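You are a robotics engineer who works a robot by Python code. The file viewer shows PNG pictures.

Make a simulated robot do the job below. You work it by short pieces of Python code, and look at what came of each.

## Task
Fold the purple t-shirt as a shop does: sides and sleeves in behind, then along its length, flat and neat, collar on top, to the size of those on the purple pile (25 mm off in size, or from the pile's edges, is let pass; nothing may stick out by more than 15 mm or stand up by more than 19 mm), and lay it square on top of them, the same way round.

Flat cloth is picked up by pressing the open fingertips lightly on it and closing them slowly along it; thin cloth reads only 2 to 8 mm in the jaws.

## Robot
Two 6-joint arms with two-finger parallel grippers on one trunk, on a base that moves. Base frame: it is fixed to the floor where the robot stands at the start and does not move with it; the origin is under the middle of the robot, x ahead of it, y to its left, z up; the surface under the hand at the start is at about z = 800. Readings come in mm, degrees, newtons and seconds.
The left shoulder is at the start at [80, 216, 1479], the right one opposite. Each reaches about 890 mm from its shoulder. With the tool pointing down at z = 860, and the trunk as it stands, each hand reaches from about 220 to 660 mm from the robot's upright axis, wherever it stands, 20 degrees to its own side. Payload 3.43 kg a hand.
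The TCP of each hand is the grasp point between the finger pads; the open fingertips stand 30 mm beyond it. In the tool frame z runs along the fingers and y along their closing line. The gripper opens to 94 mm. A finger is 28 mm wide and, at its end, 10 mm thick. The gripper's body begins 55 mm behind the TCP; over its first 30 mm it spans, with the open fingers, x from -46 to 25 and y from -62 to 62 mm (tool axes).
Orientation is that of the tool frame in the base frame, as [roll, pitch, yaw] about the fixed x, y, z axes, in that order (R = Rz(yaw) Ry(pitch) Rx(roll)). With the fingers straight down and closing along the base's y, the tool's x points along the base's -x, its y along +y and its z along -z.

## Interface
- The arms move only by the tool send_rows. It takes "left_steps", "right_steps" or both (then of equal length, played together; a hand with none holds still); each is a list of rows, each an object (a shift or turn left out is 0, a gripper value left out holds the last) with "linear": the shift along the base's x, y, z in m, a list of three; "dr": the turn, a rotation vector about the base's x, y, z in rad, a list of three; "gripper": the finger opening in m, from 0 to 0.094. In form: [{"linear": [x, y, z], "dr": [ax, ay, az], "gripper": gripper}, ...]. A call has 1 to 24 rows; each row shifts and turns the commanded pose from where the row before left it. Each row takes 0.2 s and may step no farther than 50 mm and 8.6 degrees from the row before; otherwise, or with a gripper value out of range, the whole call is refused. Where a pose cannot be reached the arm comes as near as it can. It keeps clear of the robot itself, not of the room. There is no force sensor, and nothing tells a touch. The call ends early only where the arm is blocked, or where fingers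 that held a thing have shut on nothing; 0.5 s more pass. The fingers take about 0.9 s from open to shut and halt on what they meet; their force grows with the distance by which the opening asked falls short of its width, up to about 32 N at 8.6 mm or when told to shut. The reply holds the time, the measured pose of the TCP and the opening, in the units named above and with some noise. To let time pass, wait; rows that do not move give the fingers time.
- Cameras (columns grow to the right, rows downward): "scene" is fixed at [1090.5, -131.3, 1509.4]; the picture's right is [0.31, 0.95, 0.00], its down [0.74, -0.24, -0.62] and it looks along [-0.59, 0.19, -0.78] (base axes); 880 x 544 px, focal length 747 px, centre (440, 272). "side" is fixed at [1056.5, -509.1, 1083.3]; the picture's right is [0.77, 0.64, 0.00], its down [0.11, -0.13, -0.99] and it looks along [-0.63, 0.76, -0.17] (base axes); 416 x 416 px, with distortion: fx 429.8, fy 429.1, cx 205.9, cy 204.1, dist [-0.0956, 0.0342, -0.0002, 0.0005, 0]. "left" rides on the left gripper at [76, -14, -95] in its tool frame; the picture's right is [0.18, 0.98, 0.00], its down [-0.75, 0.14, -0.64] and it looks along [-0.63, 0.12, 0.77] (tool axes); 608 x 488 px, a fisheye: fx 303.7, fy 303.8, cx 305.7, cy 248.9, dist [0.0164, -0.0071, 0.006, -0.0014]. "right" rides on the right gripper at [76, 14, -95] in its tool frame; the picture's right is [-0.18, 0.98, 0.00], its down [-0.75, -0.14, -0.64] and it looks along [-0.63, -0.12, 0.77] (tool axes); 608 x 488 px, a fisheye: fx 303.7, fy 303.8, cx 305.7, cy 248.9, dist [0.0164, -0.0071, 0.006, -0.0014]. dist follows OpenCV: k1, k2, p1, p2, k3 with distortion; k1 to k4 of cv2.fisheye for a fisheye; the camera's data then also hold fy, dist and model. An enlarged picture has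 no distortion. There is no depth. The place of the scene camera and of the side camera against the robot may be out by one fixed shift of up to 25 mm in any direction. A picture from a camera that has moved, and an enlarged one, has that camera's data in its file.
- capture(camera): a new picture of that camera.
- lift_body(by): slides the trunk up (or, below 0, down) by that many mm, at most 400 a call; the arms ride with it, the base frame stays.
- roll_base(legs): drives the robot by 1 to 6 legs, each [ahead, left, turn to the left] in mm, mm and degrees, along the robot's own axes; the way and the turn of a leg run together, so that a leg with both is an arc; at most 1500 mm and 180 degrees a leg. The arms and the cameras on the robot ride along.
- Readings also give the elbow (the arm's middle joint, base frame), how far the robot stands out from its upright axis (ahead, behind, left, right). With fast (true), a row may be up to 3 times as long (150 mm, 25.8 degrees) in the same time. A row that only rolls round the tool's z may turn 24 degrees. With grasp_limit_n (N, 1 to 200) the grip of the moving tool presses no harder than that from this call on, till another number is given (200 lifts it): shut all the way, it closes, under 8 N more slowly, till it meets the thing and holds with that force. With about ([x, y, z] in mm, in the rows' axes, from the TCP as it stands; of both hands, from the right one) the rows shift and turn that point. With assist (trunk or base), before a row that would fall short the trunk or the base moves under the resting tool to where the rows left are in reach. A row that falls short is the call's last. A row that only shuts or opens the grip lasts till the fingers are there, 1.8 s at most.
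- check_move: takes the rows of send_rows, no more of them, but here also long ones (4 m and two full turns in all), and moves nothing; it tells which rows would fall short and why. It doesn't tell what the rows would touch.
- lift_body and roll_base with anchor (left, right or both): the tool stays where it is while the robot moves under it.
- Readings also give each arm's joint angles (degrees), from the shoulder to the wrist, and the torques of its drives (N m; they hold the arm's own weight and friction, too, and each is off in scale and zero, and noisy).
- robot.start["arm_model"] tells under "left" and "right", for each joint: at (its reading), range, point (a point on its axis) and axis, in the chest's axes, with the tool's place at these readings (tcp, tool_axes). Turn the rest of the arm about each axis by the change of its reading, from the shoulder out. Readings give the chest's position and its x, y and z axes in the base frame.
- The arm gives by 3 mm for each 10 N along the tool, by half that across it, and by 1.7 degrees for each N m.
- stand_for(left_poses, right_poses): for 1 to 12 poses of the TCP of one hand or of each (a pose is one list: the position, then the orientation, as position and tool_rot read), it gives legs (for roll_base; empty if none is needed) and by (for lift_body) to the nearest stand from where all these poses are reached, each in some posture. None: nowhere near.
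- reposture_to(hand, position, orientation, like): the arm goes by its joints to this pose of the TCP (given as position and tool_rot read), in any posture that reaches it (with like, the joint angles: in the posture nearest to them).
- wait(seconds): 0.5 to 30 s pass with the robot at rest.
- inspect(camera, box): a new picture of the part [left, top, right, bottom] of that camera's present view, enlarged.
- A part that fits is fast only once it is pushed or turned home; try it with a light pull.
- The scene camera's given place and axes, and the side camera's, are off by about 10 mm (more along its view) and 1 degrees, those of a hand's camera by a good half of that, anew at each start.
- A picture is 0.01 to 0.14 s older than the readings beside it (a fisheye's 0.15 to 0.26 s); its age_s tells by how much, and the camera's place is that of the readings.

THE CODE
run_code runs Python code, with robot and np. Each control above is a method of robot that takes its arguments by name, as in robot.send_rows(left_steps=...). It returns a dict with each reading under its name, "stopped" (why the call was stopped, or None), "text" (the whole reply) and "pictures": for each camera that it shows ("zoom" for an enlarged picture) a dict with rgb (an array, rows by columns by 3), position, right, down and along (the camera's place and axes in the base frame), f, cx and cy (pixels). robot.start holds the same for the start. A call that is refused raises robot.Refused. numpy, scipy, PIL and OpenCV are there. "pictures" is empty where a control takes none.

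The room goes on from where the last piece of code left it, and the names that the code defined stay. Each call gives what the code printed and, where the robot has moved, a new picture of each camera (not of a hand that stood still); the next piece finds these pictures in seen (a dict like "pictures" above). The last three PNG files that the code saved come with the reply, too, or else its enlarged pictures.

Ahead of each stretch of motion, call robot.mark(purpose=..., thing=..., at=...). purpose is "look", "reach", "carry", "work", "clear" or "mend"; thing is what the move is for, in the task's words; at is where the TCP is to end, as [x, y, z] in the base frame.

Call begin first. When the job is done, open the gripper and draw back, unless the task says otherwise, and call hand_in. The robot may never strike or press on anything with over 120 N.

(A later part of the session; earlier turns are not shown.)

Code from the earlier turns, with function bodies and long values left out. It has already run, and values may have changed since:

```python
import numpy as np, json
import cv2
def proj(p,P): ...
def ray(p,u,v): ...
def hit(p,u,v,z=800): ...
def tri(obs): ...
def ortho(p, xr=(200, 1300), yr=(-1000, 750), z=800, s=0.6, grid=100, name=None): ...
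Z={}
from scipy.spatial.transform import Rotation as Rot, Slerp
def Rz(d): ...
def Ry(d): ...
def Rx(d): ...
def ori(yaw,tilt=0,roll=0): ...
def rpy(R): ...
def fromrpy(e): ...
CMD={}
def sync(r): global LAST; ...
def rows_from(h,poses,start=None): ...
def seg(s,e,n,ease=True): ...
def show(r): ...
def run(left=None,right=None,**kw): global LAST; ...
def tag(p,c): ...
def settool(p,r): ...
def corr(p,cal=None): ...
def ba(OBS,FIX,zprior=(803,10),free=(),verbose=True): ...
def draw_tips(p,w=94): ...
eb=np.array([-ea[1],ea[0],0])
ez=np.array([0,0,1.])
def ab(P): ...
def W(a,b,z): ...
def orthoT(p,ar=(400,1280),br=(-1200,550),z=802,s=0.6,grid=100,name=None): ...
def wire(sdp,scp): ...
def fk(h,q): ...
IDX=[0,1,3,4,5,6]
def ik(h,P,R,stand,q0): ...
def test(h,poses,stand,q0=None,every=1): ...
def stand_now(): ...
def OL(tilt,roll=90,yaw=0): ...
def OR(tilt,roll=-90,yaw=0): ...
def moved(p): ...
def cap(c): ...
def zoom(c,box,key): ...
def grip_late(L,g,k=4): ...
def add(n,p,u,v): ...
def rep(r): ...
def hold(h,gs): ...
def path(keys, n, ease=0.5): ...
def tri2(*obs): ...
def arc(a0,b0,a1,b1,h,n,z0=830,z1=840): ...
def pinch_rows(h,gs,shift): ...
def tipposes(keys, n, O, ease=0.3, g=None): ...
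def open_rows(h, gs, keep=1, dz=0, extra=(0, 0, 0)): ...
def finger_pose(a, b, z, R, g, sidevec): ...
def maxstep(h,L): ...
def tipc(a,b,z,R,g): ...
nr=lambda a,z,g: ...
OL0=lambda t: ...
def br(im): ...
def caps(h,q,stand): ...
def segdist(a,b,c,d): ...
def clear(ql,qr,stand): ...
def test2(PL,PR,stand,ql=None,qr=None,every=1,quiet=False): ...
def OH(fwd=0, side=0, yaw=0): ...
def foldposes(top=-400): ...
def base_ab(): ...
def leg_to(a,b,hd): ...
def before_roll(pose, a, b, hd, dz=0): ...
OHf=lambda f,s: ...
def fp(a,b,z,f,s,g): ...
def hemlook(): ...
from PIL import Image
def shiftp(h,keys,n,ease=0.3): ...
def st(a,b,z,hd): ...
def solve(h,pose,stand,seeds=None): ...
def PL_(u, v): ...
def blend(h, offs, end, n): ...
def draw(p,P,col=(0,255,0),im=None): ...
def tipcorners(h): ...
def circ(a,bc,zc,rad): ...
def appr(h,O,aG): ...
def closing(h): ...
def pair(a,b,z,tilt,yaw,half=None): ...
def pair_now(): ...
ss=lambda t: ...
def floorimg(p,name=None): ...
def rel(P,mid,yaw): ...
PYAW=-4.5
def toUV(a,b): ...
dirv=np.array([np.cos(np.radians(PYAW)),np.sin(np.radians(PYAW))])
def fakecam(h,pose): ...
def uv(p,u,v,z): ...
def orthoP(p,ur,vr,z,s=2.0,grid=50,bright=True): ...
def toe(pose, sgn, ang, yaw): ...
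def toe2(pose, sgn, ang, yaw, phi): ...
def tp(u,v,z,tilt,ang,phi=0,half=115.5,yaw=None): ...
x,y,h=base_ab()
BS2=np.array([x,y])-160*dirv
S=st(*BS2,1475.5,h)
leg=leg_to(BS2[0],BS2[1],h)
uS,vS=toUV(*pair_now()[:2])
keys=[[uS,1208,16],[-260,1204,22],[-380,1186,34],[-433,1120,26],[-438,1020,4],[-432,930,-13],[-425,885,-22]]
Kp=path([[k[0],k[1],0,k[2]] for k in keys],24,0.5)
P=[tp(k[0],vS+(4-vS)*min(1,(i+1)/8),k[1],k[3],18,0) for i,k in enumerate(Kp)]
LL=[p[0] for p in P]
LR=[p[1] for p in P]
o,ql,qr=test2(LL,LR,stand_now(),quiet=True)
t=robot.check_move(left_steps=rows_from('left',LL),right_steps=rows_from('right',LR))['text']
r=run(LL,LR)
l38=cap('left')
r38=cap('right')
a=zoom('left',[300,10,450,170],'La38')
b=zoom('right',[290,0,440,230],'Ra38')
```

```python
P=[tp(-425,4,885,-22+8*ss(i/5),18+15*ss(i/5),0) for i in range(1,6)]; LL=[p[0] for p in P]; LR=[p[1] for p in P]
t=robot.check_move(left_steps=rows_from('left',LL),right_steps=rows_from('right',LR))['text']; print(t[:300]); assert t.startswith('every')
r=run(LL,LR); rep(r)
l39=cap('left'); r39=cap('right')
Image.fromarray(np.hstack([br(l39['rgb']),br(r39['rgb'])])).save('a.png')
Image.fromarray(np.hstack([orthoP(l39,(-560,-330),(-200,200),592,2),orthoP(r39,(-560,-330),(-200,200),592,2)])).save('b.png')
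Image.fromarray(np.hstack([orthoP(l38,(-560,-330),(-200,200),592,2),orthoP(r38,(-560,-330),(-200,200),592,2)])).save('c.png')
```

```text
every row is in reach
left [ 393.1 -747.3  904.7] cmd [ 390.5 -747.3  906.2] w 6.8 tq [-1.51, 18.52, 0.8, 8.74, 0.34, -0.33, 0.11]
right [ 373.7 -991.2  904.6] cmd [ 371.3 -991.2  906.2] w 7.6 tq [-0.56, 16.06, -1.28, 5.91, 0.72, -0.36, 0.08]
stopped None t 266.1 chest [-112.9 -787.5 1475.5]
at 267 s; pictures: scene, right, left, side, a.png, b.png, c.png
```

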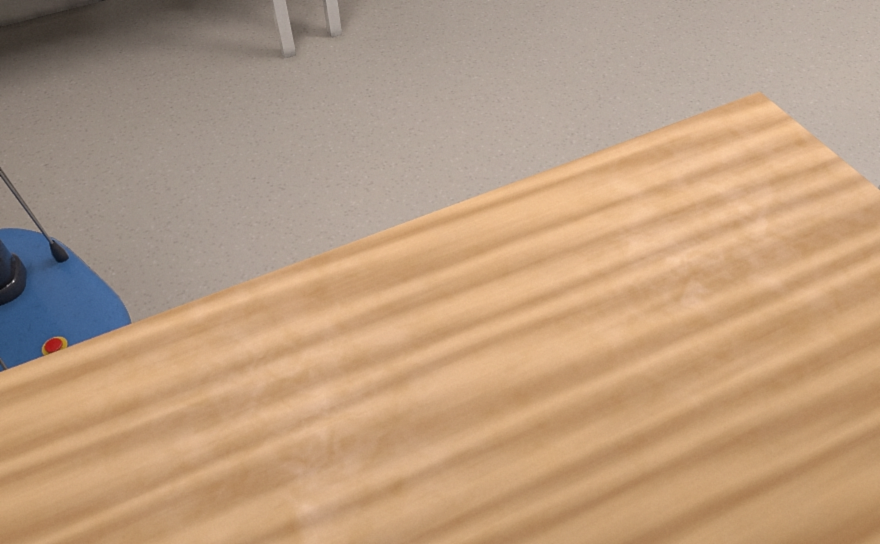

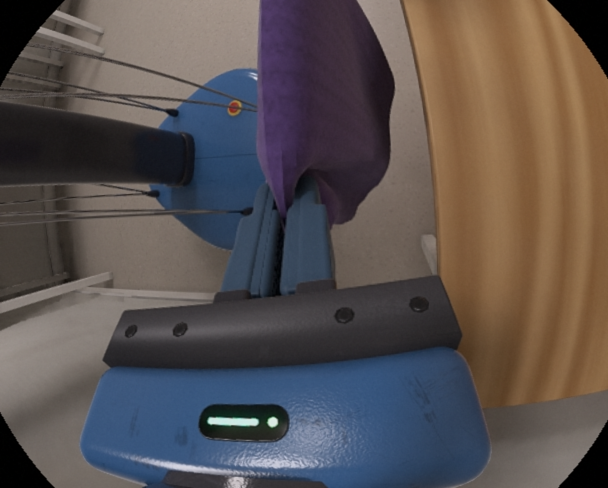

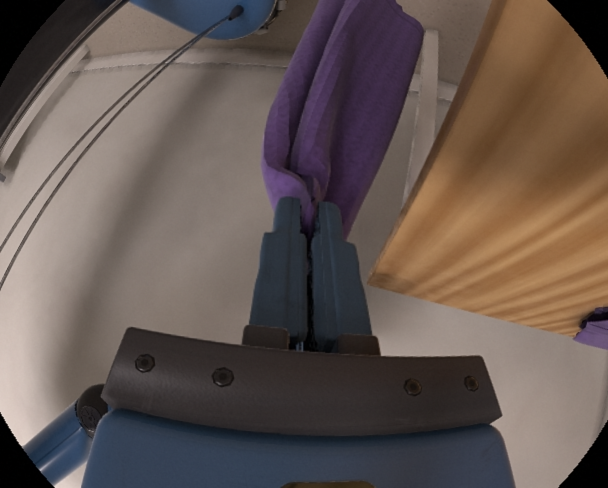

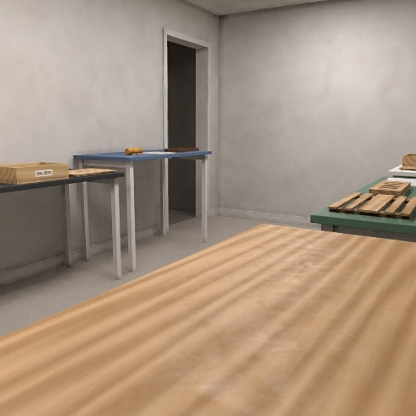

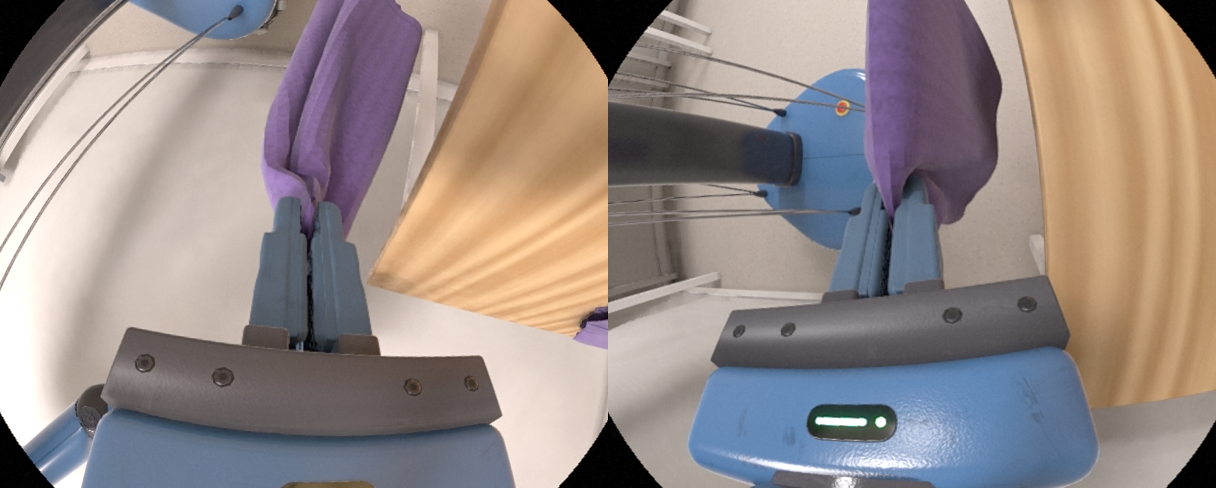

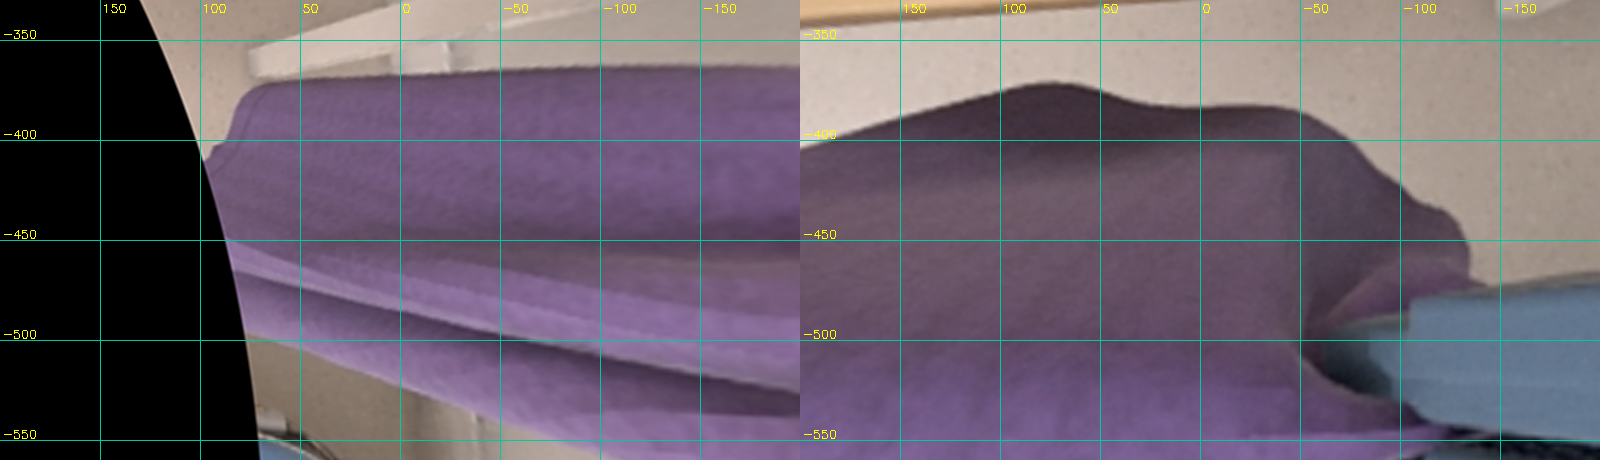

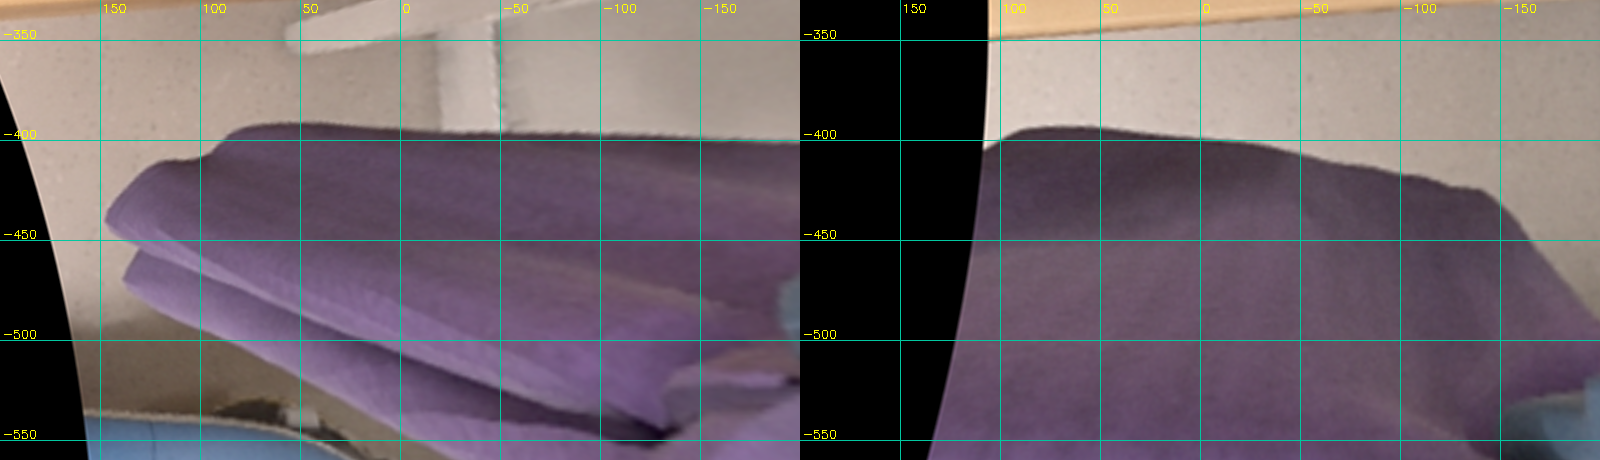

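```python
LS=(236,-310,45); AC=648; S=st(LS[0],LS[1],1475.5,LS[2])
dk=[[310,1200,55],[300,1150,54],[262,1118,53],[205,1068,51],[120,985,49],[40,902,47],[-25,835,47],[-42,816,47]]
Kd=path([[k[0],k[1],0,k[2]] for k in dk],22,0.4); P=[pair(AC,*dk[0][:2],dk[0][2],90)]+[pair(AC,k[0],k[1],k[3],90) for k in Kd]
o,ql,qr=test2([p[0] for p in P],[p[1] for p in P],S,[-20,30,0,80,-40,-80,-40],[5,50,0,40,30,-50,60],every=3)
e=[before_roll(x,*LS) for x in P[0]]; m=ab((e[0][0]+30*e[0][1][:,2]+e[1][0]+30*e[1][1][:,2])/2); yw=90+base_ab()[2]-LS[2]; print(m,yw)
a0,b0=PL_(-425,4)
keys=[[a0,b0,885,-14,PYAW,33],[a0-3,b0,1000,6,PYAW,14],[a0,b0+2,1110,28,PYAW,2],[a0+40,b0+15,1185,42,2,0],[a0+140,b0+65,1203,50,18,0],[m[0],m[1],1203,55,yw,0]]
Ku=path(keys,24,0.5)
def tq(a,b,z,tilt,yaw,ang):
    l,r_=pair(a,b,z,tilt,yaw); return toe2(l,1,ang,yaw,0),toe2(r_,-1,ang,yaw,0)
PU=[tq(*k) for k in Ku]; LL=[p[0] for p in PU]; LR=[p[1] for p in PU]; print(maxstep('left',LL),maxstep('right',LR))
o,ql,qr=test2(LL,LR,stand_now(),every=3)
print(robot.check_move(left_steps=rows_from('left',LL),right_steps=rows_from('right',LR))['text'][:300])
```

```text
[ 532.  285. 1217.] [ 764.  285. 1217.] err 0.0 0.0 [-16.  24. 106. -46. -93. -48.] [-14.  50.  59.  29. -61.  56.] clear (74, 165, 306)
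[ 532.  275. 1165.] [ 763.  275. 1165.] err 0.0 0.0 [-17.  20. 103. -45. -90. -42.] [-13.  46.  56.  30. -57.  52.] clear (74, 148, 293)
[ 532.  220. 1120.] [ 763.  220. 1120.] err 0.0 0.0 [-23.  14. 103. -47. -91. -34.] [-10.  36.  67.  31. -61.  51.] clear (74, 117, 279)
[ 532.  159. 1066.] [ 764.  159. 1066.] err 0.0 0.0 [-30.   9. 101. -48. -92. -24.] [ -7.  27.  74.  33. -62.  47.] clear (74, 94, 250)
[ 532.   99. 1006.] [ 764.   99. 1006.] err 0.0 0.0 [-38.   6.  94. -49. -92. -12.] [ -3.  19.  77.  36. -61.  40.] clear (63, 80, 192)
[532.  41. 946.] [763.  41. 946.] err 0.0 0.0 [-46.   6.  85. -47. -91.   0.] [  2.  13.  75.  39. -59.  31.] clear (51, 68, 135)
[532. -12. 892.] [764. -12. 892.] err 0.0 0.0 [-54.   9.  71. -46. -90.  13.] [  8.   9.  70.  44. -56.  20.] clear (43, 53, 81)
[532. -54. 848.] [763. -54. 848.] err 0.0 0.0 [-60.  13.  56. -45. -86.  24.] [ 13.   8.  64.  50. -54.   9.] clear (41, 39, 38)
[532. -64. 836.] [763. -64. 836.] err 0.0 0.0 [-61.  15.  51. -45. -85.  28.] [ 14.   8.  61.  51. -54.   5.] clear (42, 35, 26)
[ 632.96582146 -748.16568751 1200.        ] 37.05
(np.float64(29.3), np.float64(6.5)) (np.float64(37.4), np.float64(6.5))
[ 389. -747.  920.] [ 370. -991.  920.] err 0.0 0.0 [ -0.  15.  74.  31. -99. -87.] [   2.   20.   66.   29. -102.   83.] clear (180, 162, 140)
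[ 382. -749.  977.] [ 363. -989.  977.] err 0.0 0.0 [  -5.    9.   95.   22. -103.  -77.] [  -1.   13.   91.   22. -106.   93.] clear (167, 132, 217)
[ 375. -750. 1051.] [ 356. -986. 1051.] err 0.0 0.0 [ -12.    6.  115.    8. -107.  -70.] [  -7.    8.  112.   11. -108.   99.] clear (121, 113, 999)
[ 369. -750. 1132.] [ 351. -981. 1132.] err 0.0 0.0 [ -20.    5.  130.   -9. -108.  -71.] [ -13.    5.  129.   -3. -107.   99.] clear (83, 100, 999)
[ 388. -740. 1206.] [ 394. -971. 1206.] err 0.0 0.0 [ -24.    8.  137.  -22. -107.  -71.] [ -15.   11.  132.   -3. -102.   93.] clear (74, 102, 999)
[ 435. -712. 1221.] [ 486. -937. 1221.] err 0.0 0.0 [ -21.   12.  131.  -31. -101.  -65.] [-14.  20. 117.   5. -89.  85.] clear (74, 114, 409)
[ 483. -690. 1221.] [ 577. -901. 1221.] err 0.0 0.0 [-19.  16. 121. -38. -97. -58.] [-13.  31.  96.  15. -77.  75.] clear (74, 133, 332)
[ 524. -676. 1221.] [ 649. -870. 1221.] err 0.0 0.0 [-17.  22. 111. -44. -94. -51.] [-13.  43.  73.  24. -67.  63.] clear (74, 154, 381)
[ 544. -671. 1220.] [ 683. -855. 1220.] err 0.0 0.0 [-16.  25. 105. -46. -94. -47.] [-13.  50.  58.  30. -61.  55.] clear (74, 167, 309)
every row is in reach
at 267 s; pictures: scene, side
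```

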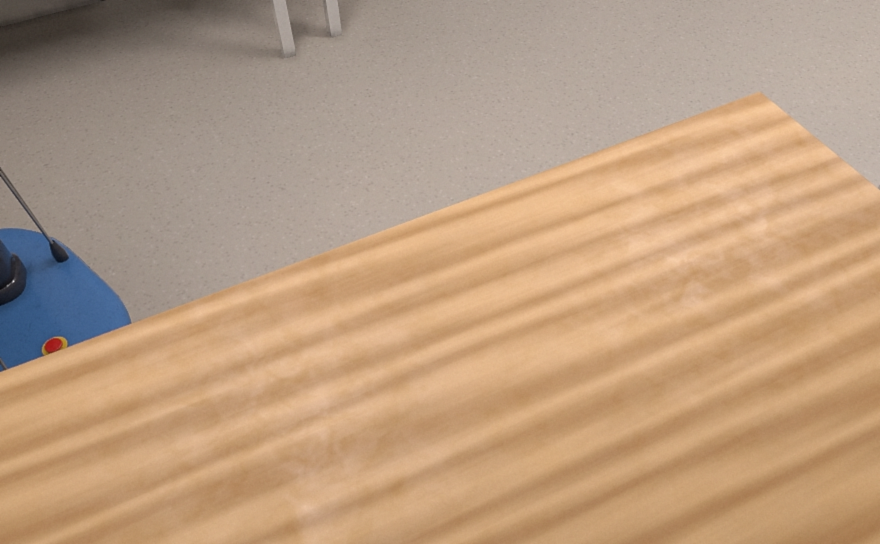

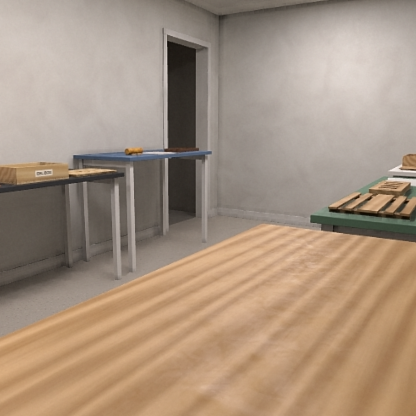

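```python
LS=(236,-330,45)
P0_=pair(AC,310,1203,56,90); e=[before_roll(x,*LS) for x in P0_]; m=ab((e[0][0]+30*e[0][1][:,2]+e[1][0]+30*e[1][1][:,2])/2)
keys[-1]=[m[0],m[1],1203,56,yw,0]; Ku=path(keys,24,0.5); PU=[tq(*k) for k in Ku]; LL=[p[0] for p in PU]; LR=[p[1] for p in PU]
t=robot.check_move(left_steps=rows_from('left',LL),right_steps=rows_from('right',LR))['text']; print(t[:300]); assert t.startswith('every')
robot.mark(purpose='mend',thing='purple t-shirt (back to the free table, to tighten the hem flaps)',at=W(763,-64,836).round().tolist())
r=run(LL,LR); rep(r); assert not r['stopped']
leg=leg_to(*LS); print(leg)
r=robot.roll_base(legs=[leg]); sync(r); print(r['stopped'],base_ab(),pair_now().round(1))
s40=cap('scene'); d40=cap('side')
d=zoom('side',[150,40,370,300],'Dh'); Image.fromarray(br(cv2.resize(d['rgb'],(832,832),interpolation=cv2.INTER_CUBIC))).save('a.png')
```

```text
every row is in reach
left [ 563.1 -658.6 1218.7] cmd [ 559.5 -658.9 1219.8] w 6.5 tq [-1.65, 20.69, 0.98, 9.79, -0.7, 0.7, 0.07]
right [ 701.4 -843.5 1218.7] cmd [ 698.7 -843.3 1219.8] w 7.6 tq [-0.37, 24.26, -1.32, 7.94, 0.58, 0.86, 0.09]
stopped None t 272.2 chest [-112.8 -787.6 1475.5]
[492.6, 341.0, 52.95]
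None (np.float64(245.7726537601737), np.float64(-325.99278007907134), 44.65) [ 669.8  312.  1201.4   55.8   89.6  115.4]
at 279 s; pictures: scene, right, left, side, a.png
```

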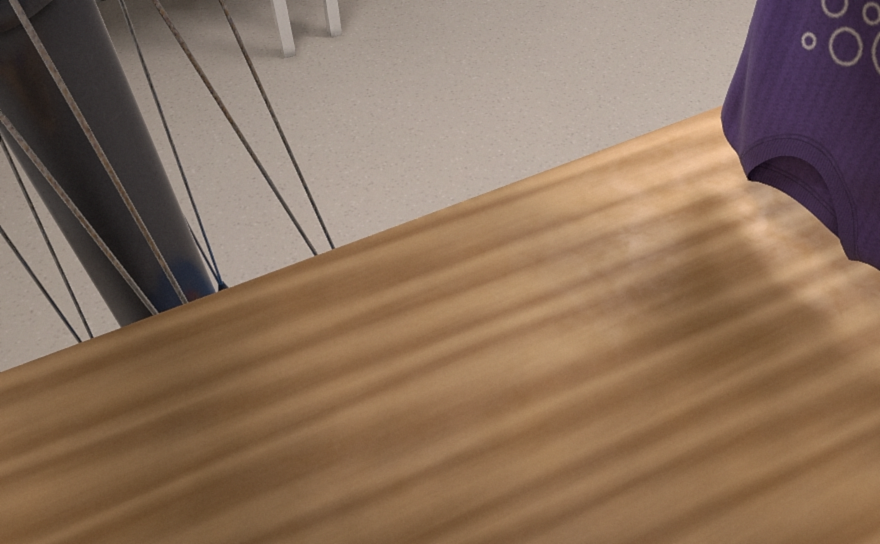

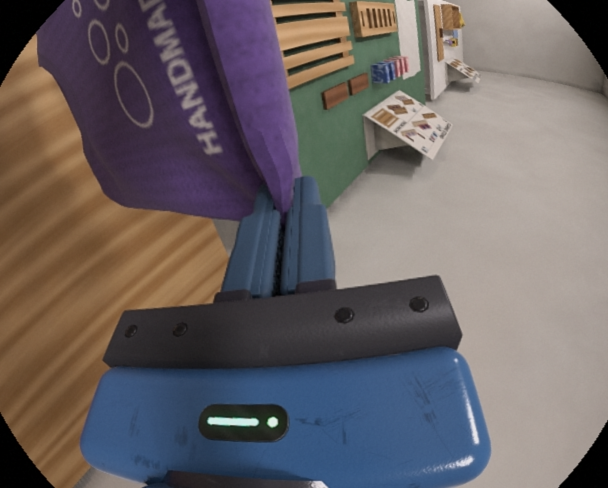

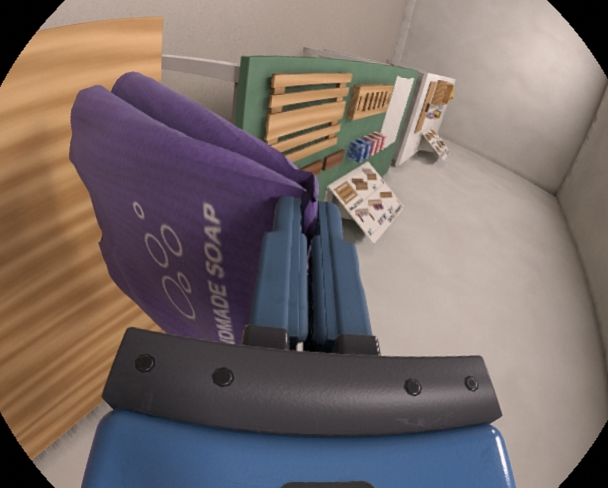

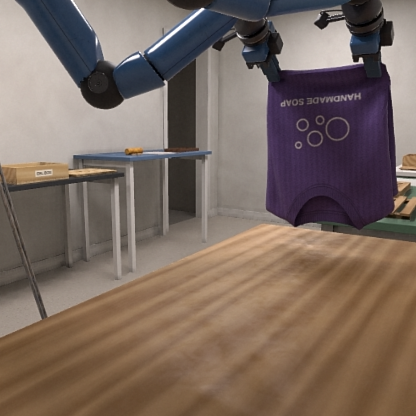

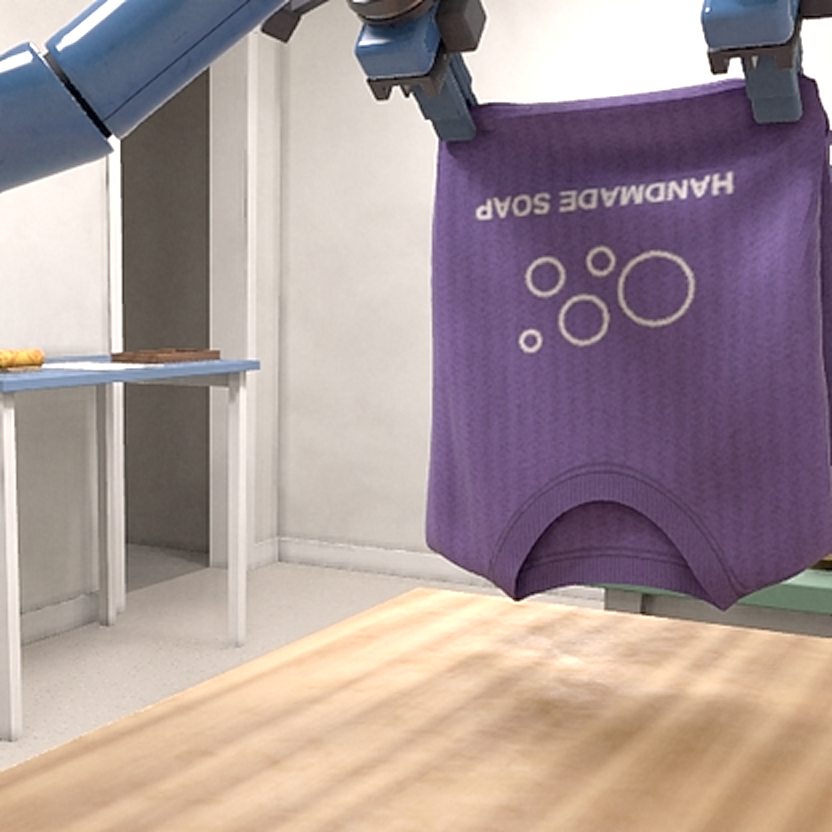

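```python
tips=[tri2((s40,748,180),(Z['Dh'],517/2,601/2)),tri2((s40,850,260),(Z['Dh'],723/2,609/2))]; print(tips)
zt=np.mean([t[0][2] for t in tips]); bt=np.mean([t[0][1] for t in tips]); K=pair_now(); zt0=K[2]-(zt-801); print(zt,bt,zt0)
AC=656; b0=K[1]
dk=[[K[0],b0,K[2],K[3]],[AC+4,b0-10,zt0+2,55],[AC,b0-45,zt0-24,54],[AC,b0-82,zt0-56,53],[AC,b0-140,zt0-116,51],[AC,b0-220,zt0-198,49],[AC,b0-300,zt0-280,47],[AC,b0-348,824,47],[AC,b0-354,816,47]]
Kd=path(dk,24,0.4); P=[pair(k[0],k[1],k[2],k[3],90) for k in Kd]; LL=[p[0] for p in P]; LR=[p[1] for p in P]
print(maxstep('left',LL),np.round(dk).tolist())
o,ql,qr=test2(LL,LR,stand_now(),every=6)
t=robot.check_move(left_steps=rows_from('left',LL),right_steps=rows_from('right',LR))['text']; print(t[:300]); assert t.startswith('every') and 835<zt<875 and min(x[2] for x in o)>20
r=run(LL,LR); rep(r)
s41=cap('scene'); d41=cap('side')
orthoT(s41,(440,900),(-150,450),z=812,s=1.8,grid=50,name='o1.png')
d=zoom('side',[170,190,380,330],'Dh'); Image.fromarray(br(cv2.resize(d['rgb'],(832,832),interpolation=cv2.INTER_CUBIC))).save('a.png')
```

```text
[(array([613.6, 309.7, 836.5]), [1.2, 1.2]), (array([768.8, 315.1, 848.3]), [2.3, 2.3])]
842.4 312.4 1160.0025855390486
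(np.float64(26.3), np.float64(0.6)) [[670.0, 312.0, 1201.0, 56.0], [660.0, 302.0, 1162.0, 55.0], [656.0, 267.0, 1136.0, 54.0], [656.0, 230.0, 1104.0, 53.0], [656.0, 172.0, 1044.0, 51.0], [656.0, 92.0, 962.0, 49.0], [656.0, 12.0, 880.0, 47.0], [656.0, -36.0, 824.0, 47.0], [656.0, -42.0, 816.0, 47.0]]
[ 550.  286. 1203.] [ 781.  286. 1203.] err 0.0 0.0 [-14.  24. 102. -45. -90. -46.] [-14.  53.  48.  31. -55.  52.] clear (74, 170, 307)
[ 540.  205. 1121.] [ 771.  205. 1121.] err 0.0 0.0 [-22.  13. 104. -48. -90. -35.] [-11.  36.  67.  31. -60.  51.] clear (74, 117, 278)
[ 541.   97. 1010.] [ 771.   97. 1010.] err 0.0 0.0 [-36.   6.  95. -49. -91. -14.] [ -4.  21.  74.  36. -59.  41.] clear (67, 83, 196)
[540.  -6. 905.] [771.  -6. 905.] err 0.0 0.0 [-50.   7.  76. -47. -89.   9.] [  4.  11.  71.  43. -55.  24.] clear (49, 60, 94)
[540. -64. 836.] [771. -64. 836.] err 0.0 0.0 [-59.  14.  54. -45. -84.  26.] [ 11.  10.  59.  51. -52.   7.] clear (48, 41, 26)
left hand would fall short: row 23, 24 (row 23: the arm would meet the robot's body; short by 5.0 mm and 0.0 degrees; no clear posture reaches the last pose from here; it does with the base -71.0 mm ahead and -71.0 to the left; it does with the tool turned by [-15.0, -2.0, 0.0] degrees about the bas
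Traceback (most recent call last):
  File "code123", line 8, in <module>
    t=robot.check_move(left_steps=rows_from('left',LL),right_steps=rows_from('right',LR))['text']; print(t[:300]); assert t.startswith('every') and 835<zt<875 and min(x[2] for x in o)>20
                                                                                                                          ^^^^^^^^^^^^^^^^^^^^^^^^^^^^^^^^^^^^^^^^^^^^^^^^^^^^^^^^^^^^^^^^
AssertionError
at 280 s; pictures: scene, side
```

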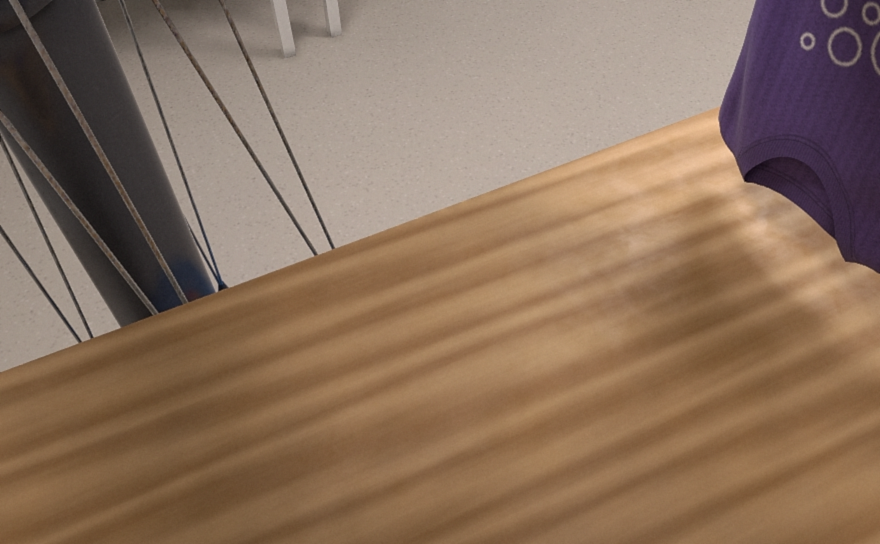

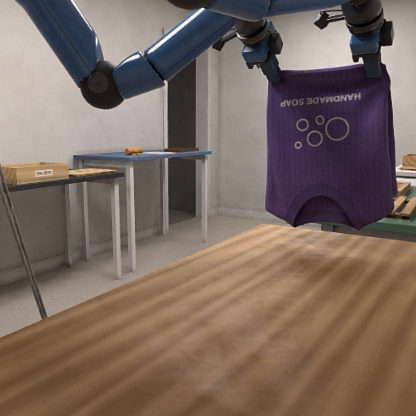

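```python
AC=662; zt0=1154
dk=[[K[0],b0,K[2],K[3]],[AC+2,b0-6,zt0+2,55],[AC,b0-40,zt0-24,53],[AC,b0-76,zt0-54,51],[AC,b0-134,zt0-114,48],[AC,b0-214,zt0-196,43],[AC,b0-292,zt0-276,38],[AC,b0-340,824,35],[AC,b0-346,815,35]]
Kd=path(dk,24,0.4); P=[pair(k[0],k[1],k[2],k[3],90) for k in Kd]; LL=[p[0] for p in P]; LR=[p[1] for p in P]
o,ql,qr=test2(LL,LR,stand_now(),every=12)
t=robot.check_move(left_steps=rows_from('left',LL),right_steps=rows_from('right',LR))['text']; print(t[:300]); assert t.startswith('every')
r=run(LL,LR); rep(r)
s41=cap('scene'); d41=cap('side')
orthoT(s41,(440,900),(-150,450),z=812,s=1.8,grid=50,name='o1.png')
d=zoom('side',[170,190,380,330],'Dh'); Image.fromarray(br(cv2.resize(d['rgb'],(832,832),interpolation=cv2.INTER_CUBIC))).save('a.png')
```

```text
[ 552.  287. 1202.] [ 783.  287. 1202.] err 0.0 0.0 [-14.  25. 101. -45. -90. -46.] [-14.  54.  47.  32. -54.  51.] clear (74, 171, 308)
[ 546.  107. 1010.] [ 778.  107. 1010.] err 0.0 0.0 [-33.   8.  95. -44. -91. -17.] [ -6.  24.  71.  31. -62.  44.] clear (70, 88, 202)
[546. -51. 840.] [778. -51. 840.] err 0.0 0.0 [-52.  10.  65. -35. -82.  15.] [  6.  13.  61.  33. -55.  24.] clear (52, 56, 46)
every row is in reach
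left [547.2 -53.2 841.3] cmd [546.5 -51.2 839.6] w 6.8 tq [-2.24, 12.3, 0.69, 8.27, -0.11, -0.12, 0.07]
right [778.7 -52.5 841.1] cmd [777.5 -51.2 839.6] w 7.6 tq [0.01, 11.58, -1.21, 5.79, 0.23, -0.01, 0.1]
stopped None t 285.3 chest [ 247.3 -329.1 1475.7]
at 285 s; pictures: scene, right, left, side, o1.png, a.png
```

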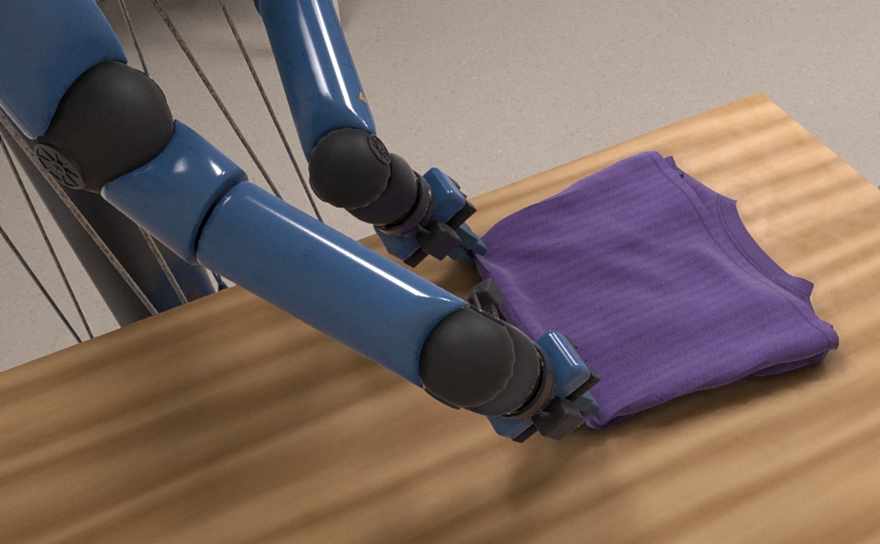

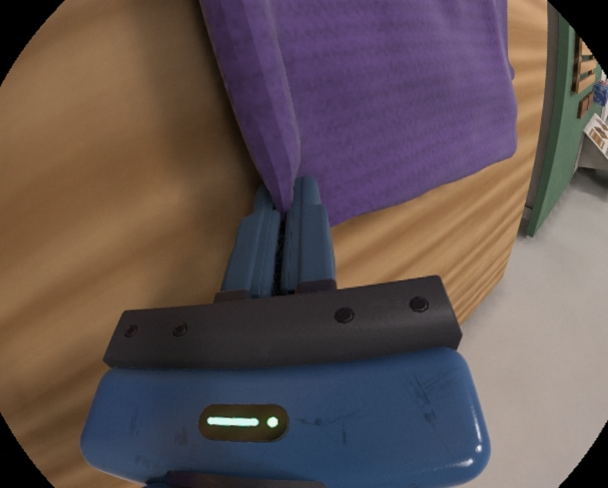

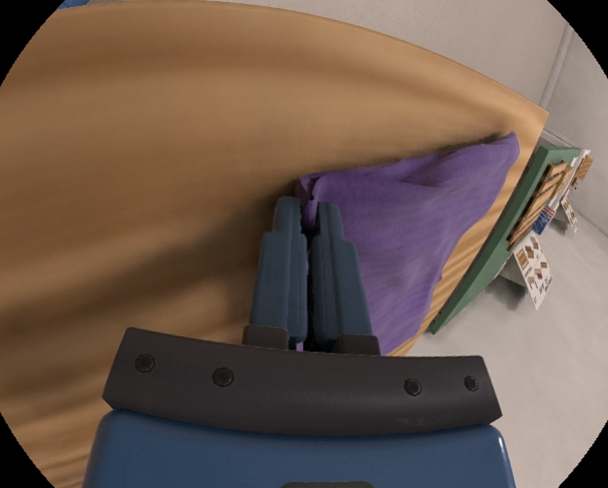

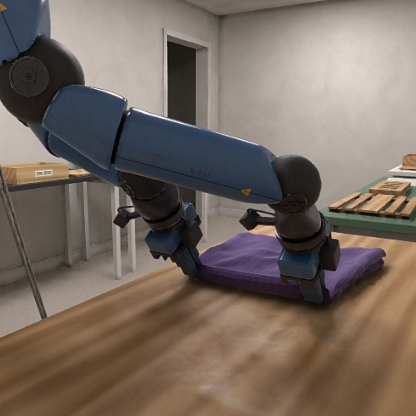

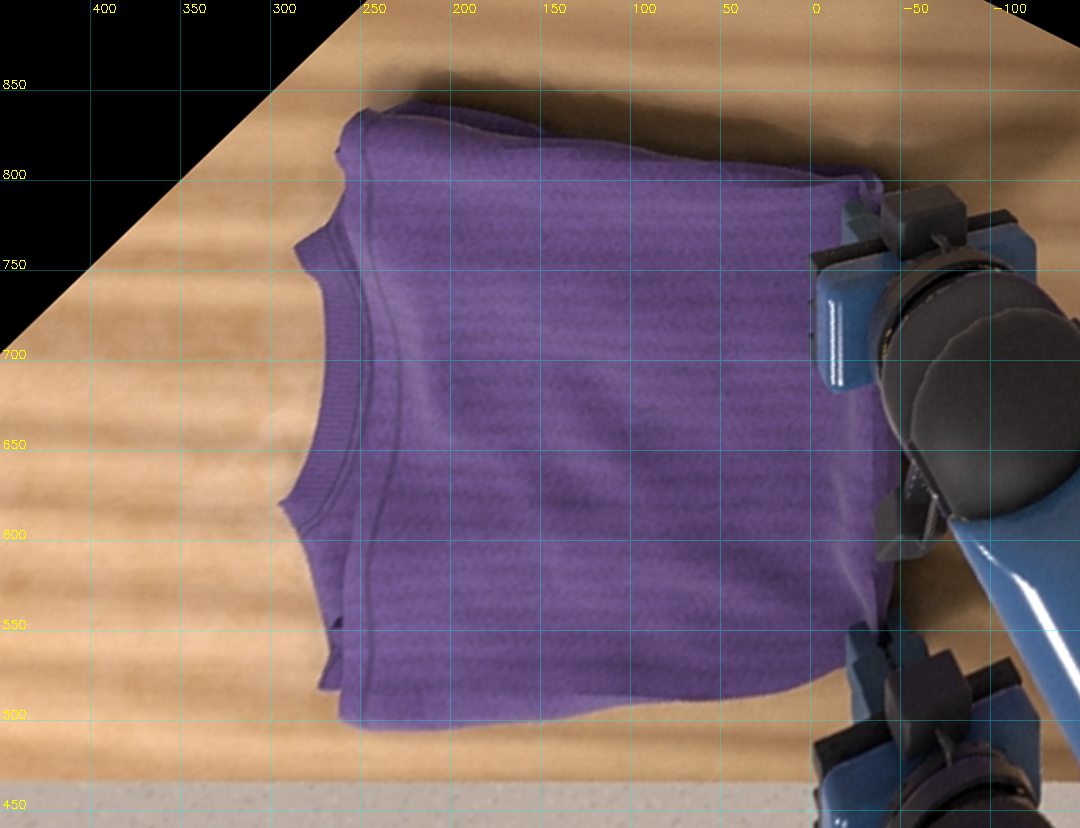

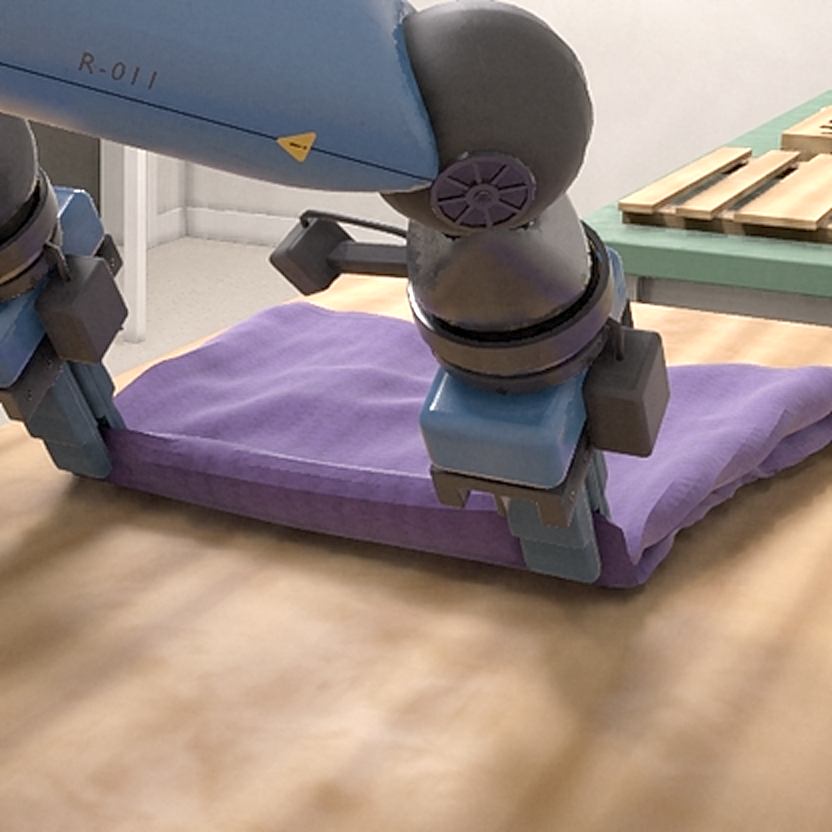

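```python
import itertools,time
def best_stands(PLs,PRs,cands,seedL,seedR,top=6):
    out=[]
    for c in cands:
        S=st(*c); ql=np.array(seedL,float); qr=np.array(seedR,float); ok=True; cl=[]; mar=[]
        for l,r_ in zip(PLs,PRs):
            ql,e1,_,_=ik('left',l[0],l[1],S,ql)
            if e1>.3: ok=False; break
            qr,e2,_,_=ik('right',r_[0],r_[1],S,qr)
            if e2>.3: ok=False; break
            cl.append(clear(ql,qr,S)); mar.append(min(ql[3]-12,qr[3]-12,115-abs(ql[5]),115-abs(qr[5])))
        if ok:
            m=np.min(cl,0); out.append((min(m[0]+15,m[1]-35,3*min(mar)),c,m.tolist(),ql[IDX].round().tolist(),qr[IDX].round().tolist()))
    out.sort(key=lambda x:-x[0])
    for o_ in out[:top]: print(o_)
    return out
t0=time.time()
for s_ in(45,30):
    print('side',s_)
    best_stands([tipc(520,255,820,OH(0,s_),50)],[tipc(818,255,820,OH(8,s_),50)],[(a,255+db,z,hd) for a in(180,250) for db in(-250,-150,-50,50) for z in(1380,1475) for hd in(-10,5,20)],[-30,0,0,80,30,-80,-20],[-10,30,0,60,-40,-60,20],5)
print(time.time()-t0)
```

```text
side 45
(np.float64(51.13963715164951), (250, 205, 1380, 20), [99, 91, 33], [-23.0, -14.0, 104.0, 45.0, -88.0, 3.0], [-25.0, 41.0, 29.0, -37.0, -98.0, 46.0])
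(np.int64(47), (250, 305, 1380, 5), [73, 82, 33], [-32.0, -19.0, 109.0, 42.0, -71.0, 19.0], [-31.0, 38.0, 34.0, -40.0, -94.0, 38.0])
(np.int64(44), (180, 305, 1380, 20), [61, 79, 33], [-39.0, 0.0, 91.0, 43.0, -78.0, 14.0], [-12.0, 37.0, 36.0, -42.0, -92.0, 35.0])
(np.float64(36.40311508305493), (250, 305, 1380, 20), [47, 73, 33], [-43.0, -10.0, 101.0, 42.0, -75.0, 17.0], [-17.0, 22.0, 61.0, -41.0, -103.0, 31.0])
side 30
(np.int64(53), (180, 205, 1380, 20), [69, 88, 59], [-30.0, -2.0, 100.0, 29.0, -92.0, 13.0], [-17.0, 43.0, 32.0, -29.0, -88.0, 39.0])
(np.float64(46.5671502663191), (250, 205, 1380, 5), [83, 92, 59], [-20.0, -22.0, 118.0, 29.0, -87.0, 15.0], [-36.0, 45.0, 28.0, -28.0, -87.0, 43.0])
(np.float64(44.81470694655873), (250, 205, 1380, 20), [72, 86, 59], [-33.0, -13.0, 110.0, 29.0, -90.0, 15.0], [-21.0, 28.0, 59.0, -28.0, -100.0, 38.0])
(np.int64(43), (250, 305, 1380, -10), [54, 78, 59], [-30.0, -25.0, 119.0, 23.0, -75.0, 38.0], [-41.0, 45.0, 29.0, -30.0, -83.0, 35.0])
(np.float64(42.831638225428094), (180, 305, 1380, 5), [51, 85, 59], [-34.0, -6.0, 104.0, 26.0, -83.0, 29.0], [-23.0, 46.0, 26.0, -31.0, -81.0, 34.0])
3.9341280460357666
at 285 s; pictures: none, as the robot has not moved
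```

```python
def okpair(l,r_,S,sl=[-30,0,0,95,0,-85,10],sr=[-15,30,0,50,0,-80,40]):
    ql,e1,_,_=ik('left',l[0],l[1],S,np.array(sl,float))
    if e1>.3: return None
    qr,e2,_,_=ik('right',r_[0],r_[1],S,np.array(sr,float))
    if e2>.3 or min(ql[3],qr[3])<20: return None
    c=clear(ql,qr,S); return c if c[0]>15 and c[1]>52 else None
for hd,zc in((20,1380),(32,1380),(32,1440)):
    S=st(245,0,zc,hd); print('hd',hd,'chest',zc)
    for s_,z,fl in((40,820,0),(20,930,8),(0,1020,20),(-15,930,8),(-30,812,0)):
        ok=[db for db in range(-150,500,50) if okpair(tipc(520,db,z,OH(fl,s_),8),tipc(815,db,z,OH(max(fl,10),s_),8),S)]
        print('  ',s_,z,ok)
```

```text
hd 20 chest 1380
   40 820 [-100, -50, 0, 50]
   20 930 [50, 100, 150, 200]
   0 1020 []
   -15 930 [250, 300, 350, 400]
   -30 812 [200, 250, 300, 350]
hd 32 chest 1380
   40 820 [-50, 0, 50, 100, 150]
   20 930 [200]
   0 1020 []
   -15 930 [250, 300, 350, 400, 450]
   -30 812 [250, 300, 350, 400]
hd 32 chest 1440
   40 820 [-50, 0, 50]
   20 930 [50, 100, 150, 200, 250]
   0 1020 [150, 200, 250, 300, 350, 400]
   -15 930 [200, 250, 300, 350, 400]
   -30 812 [250, 300, 350]
at 285 s; pictures: none, as the robot has not moved
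```

```python
sync(r)
HS=(243,180,32); DZ=-36
preL=tipc(522,300,885,OH(0,30),50); preR=tipc(812,300,885,OH(10,30),50)
S=st(HS[0],HS[1],1440,HS[2]); print(okpair(preL,preR,S),okpair(tipc(522,245,826,OH(0,38),50),tipc(815,240,826,OH(10,38),50),S))
bl=before_roll(preL,*HS,DZ); brr=before_roll(preR,*HS,DZ); print(ab(bl[0]).round(),ab(brr[0]).round())
def release(h,end,n):
    p,R,g=CMD[h]; out=[(p+ez*2,R,22),(p+ez*5,R,36),(p+ez*12-eb*3,R,50),(p+ez*28-eb*5,R,None),(p+ez*50-eb*4,R,None)]
    return out+seg((out[-1][0],R,None),(end[0],end[1],None),n)
LL=release('left',bl,11); LR=release('right',brr,11); print(maxstep('left',LL),maxstep('right',LR))
o,ql,qr=test2(LL,LR,stand_now(),every=3)
t=robot.check_move(left_steps=rows_from('left',LL),right_steps=rows_from('right',LR))['text']; print(t[:300])
```

```text
(74, 88, 124) (85, 85, 52)
[ 488. -133.  947.] [766. -71. 947.]
(np.float64(22.0), np.float64(7.6)) (np.float64(22.0), np.float64(7.6))
[547. -53. 843.] [779. -53. 843.] err 0.0 0.0 [-52.  10.  65. -36. -82.  15.] [  6.  13.  62.  33. -56.  24.] clear (51, 56, 49)
[547. -58. 869.] [779. -58. 869.] err 0.0 0.0 [-53.   9.  72. -35. -87.  12.] [  7.  10.  70.  32. -61.  27.] clear (43, 55, 75)
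[539. -67. 899.] [777. -59. 899.] err 0.0 0.0 [-51.   5.  85. -27. -93.   7.] [  4.  11.  78.  20. -70.  35.] clear (41, 60, 116)
[521. -91. 916.] [773. -63. 916.] err 0.0 0.0 [-44.   1.  96.  -7. -96.   4.] [ -4.  15.  78.   1. -84.  42.] clear (53, 72, 155)
[ 502. -116.  934.] [769. -68. 934.] err 0.0 0.0 [-35.  -3. 103.  15. -98.   3.] [-11.  22.  71. -17. -97.  43.] clear (68, 83, 165)
[ 488. -133.  947.] [766. -71. 947.] err 0.0 0.0 [-29.  -5. 104.  30. -99.   2.] [ -16.   27.   61.  -28. -103.   42.] clear (75, 88, 160)
every row is in reach
at 285 s; pictures: scene, side
```

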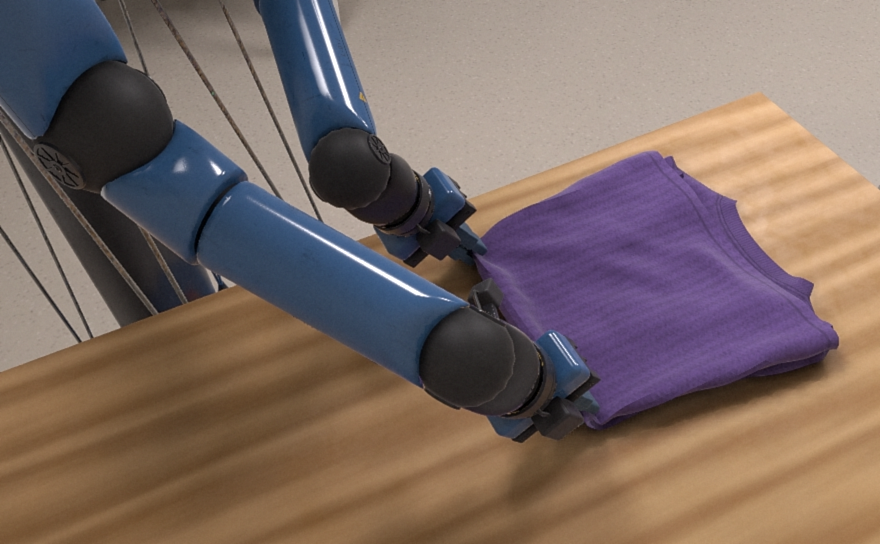

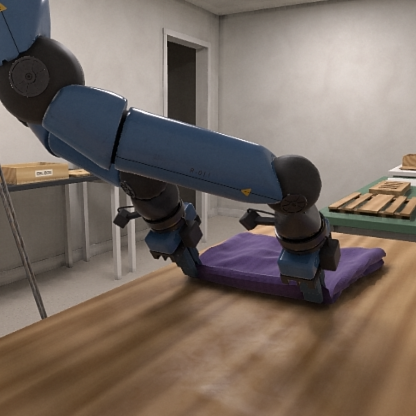

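```python
robot.mark(purpose='clear',thing='purple t-shirt (let go of the fold)',at=LR[-1][0].round().tolist())
r=run(LL,LR); assert not r['stopped']
s42=cap('scene'); d42=cap('side'); dz42=zoom('side',[290,215,400,305],'D42')
robot.mark(purpose='reach',thing='purple t-shirt (hem corners)',at=W(812,262,850).round().tolist())
r=robot.roll_base(legs=[leg_to(*HS)]); sync(r); assert not r['stopped']
r=robot.lift_body(by=DZ); sync(r); rep(r); print(base_ab())
s43=cap('scene'); d43=cap('side'); l43=cap('left'); r43=cap('right')
a=zoom('left',[120,60,360,280],'La'); b=zoom('right',[120,40,360,260],'Ra')
Image.fromarray(np.hstack([br(a['rgb']),br(b['rgb'])])).save('b.png')
Image.fromarray(br(cv2.resize(dz42['rgb'],(832,832),interpolation=cv2.INTER_CUBIC))).save('a.png')
orthoT(s43,(440,900),(-150,450),z=812,s=1.8,grid=50,name='o1.png')
```

```text
left [522.5 300.7 909.7] cmd [522.5 300.7 909.7] w 49.8 tq [-1.16, 9.41, 0.37, 9.1, 0.34, 0.0, 0.1]
right [806.5 295.6 909.4] cmd [806.5 295.6 909.4] w 50.5 tq [-0.34, 17.39, -1.24, 5.84, -0.33, -0.22, 0.12]
stopped None t 294.2 chest [ 242.1  165.8 1439.7]
(np.float64(237.755930048205), np.float64(167.21243293162462), 31.35)
at 294 s; pictures: scene, right, left, side, b.png, a.png, o1.png
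```

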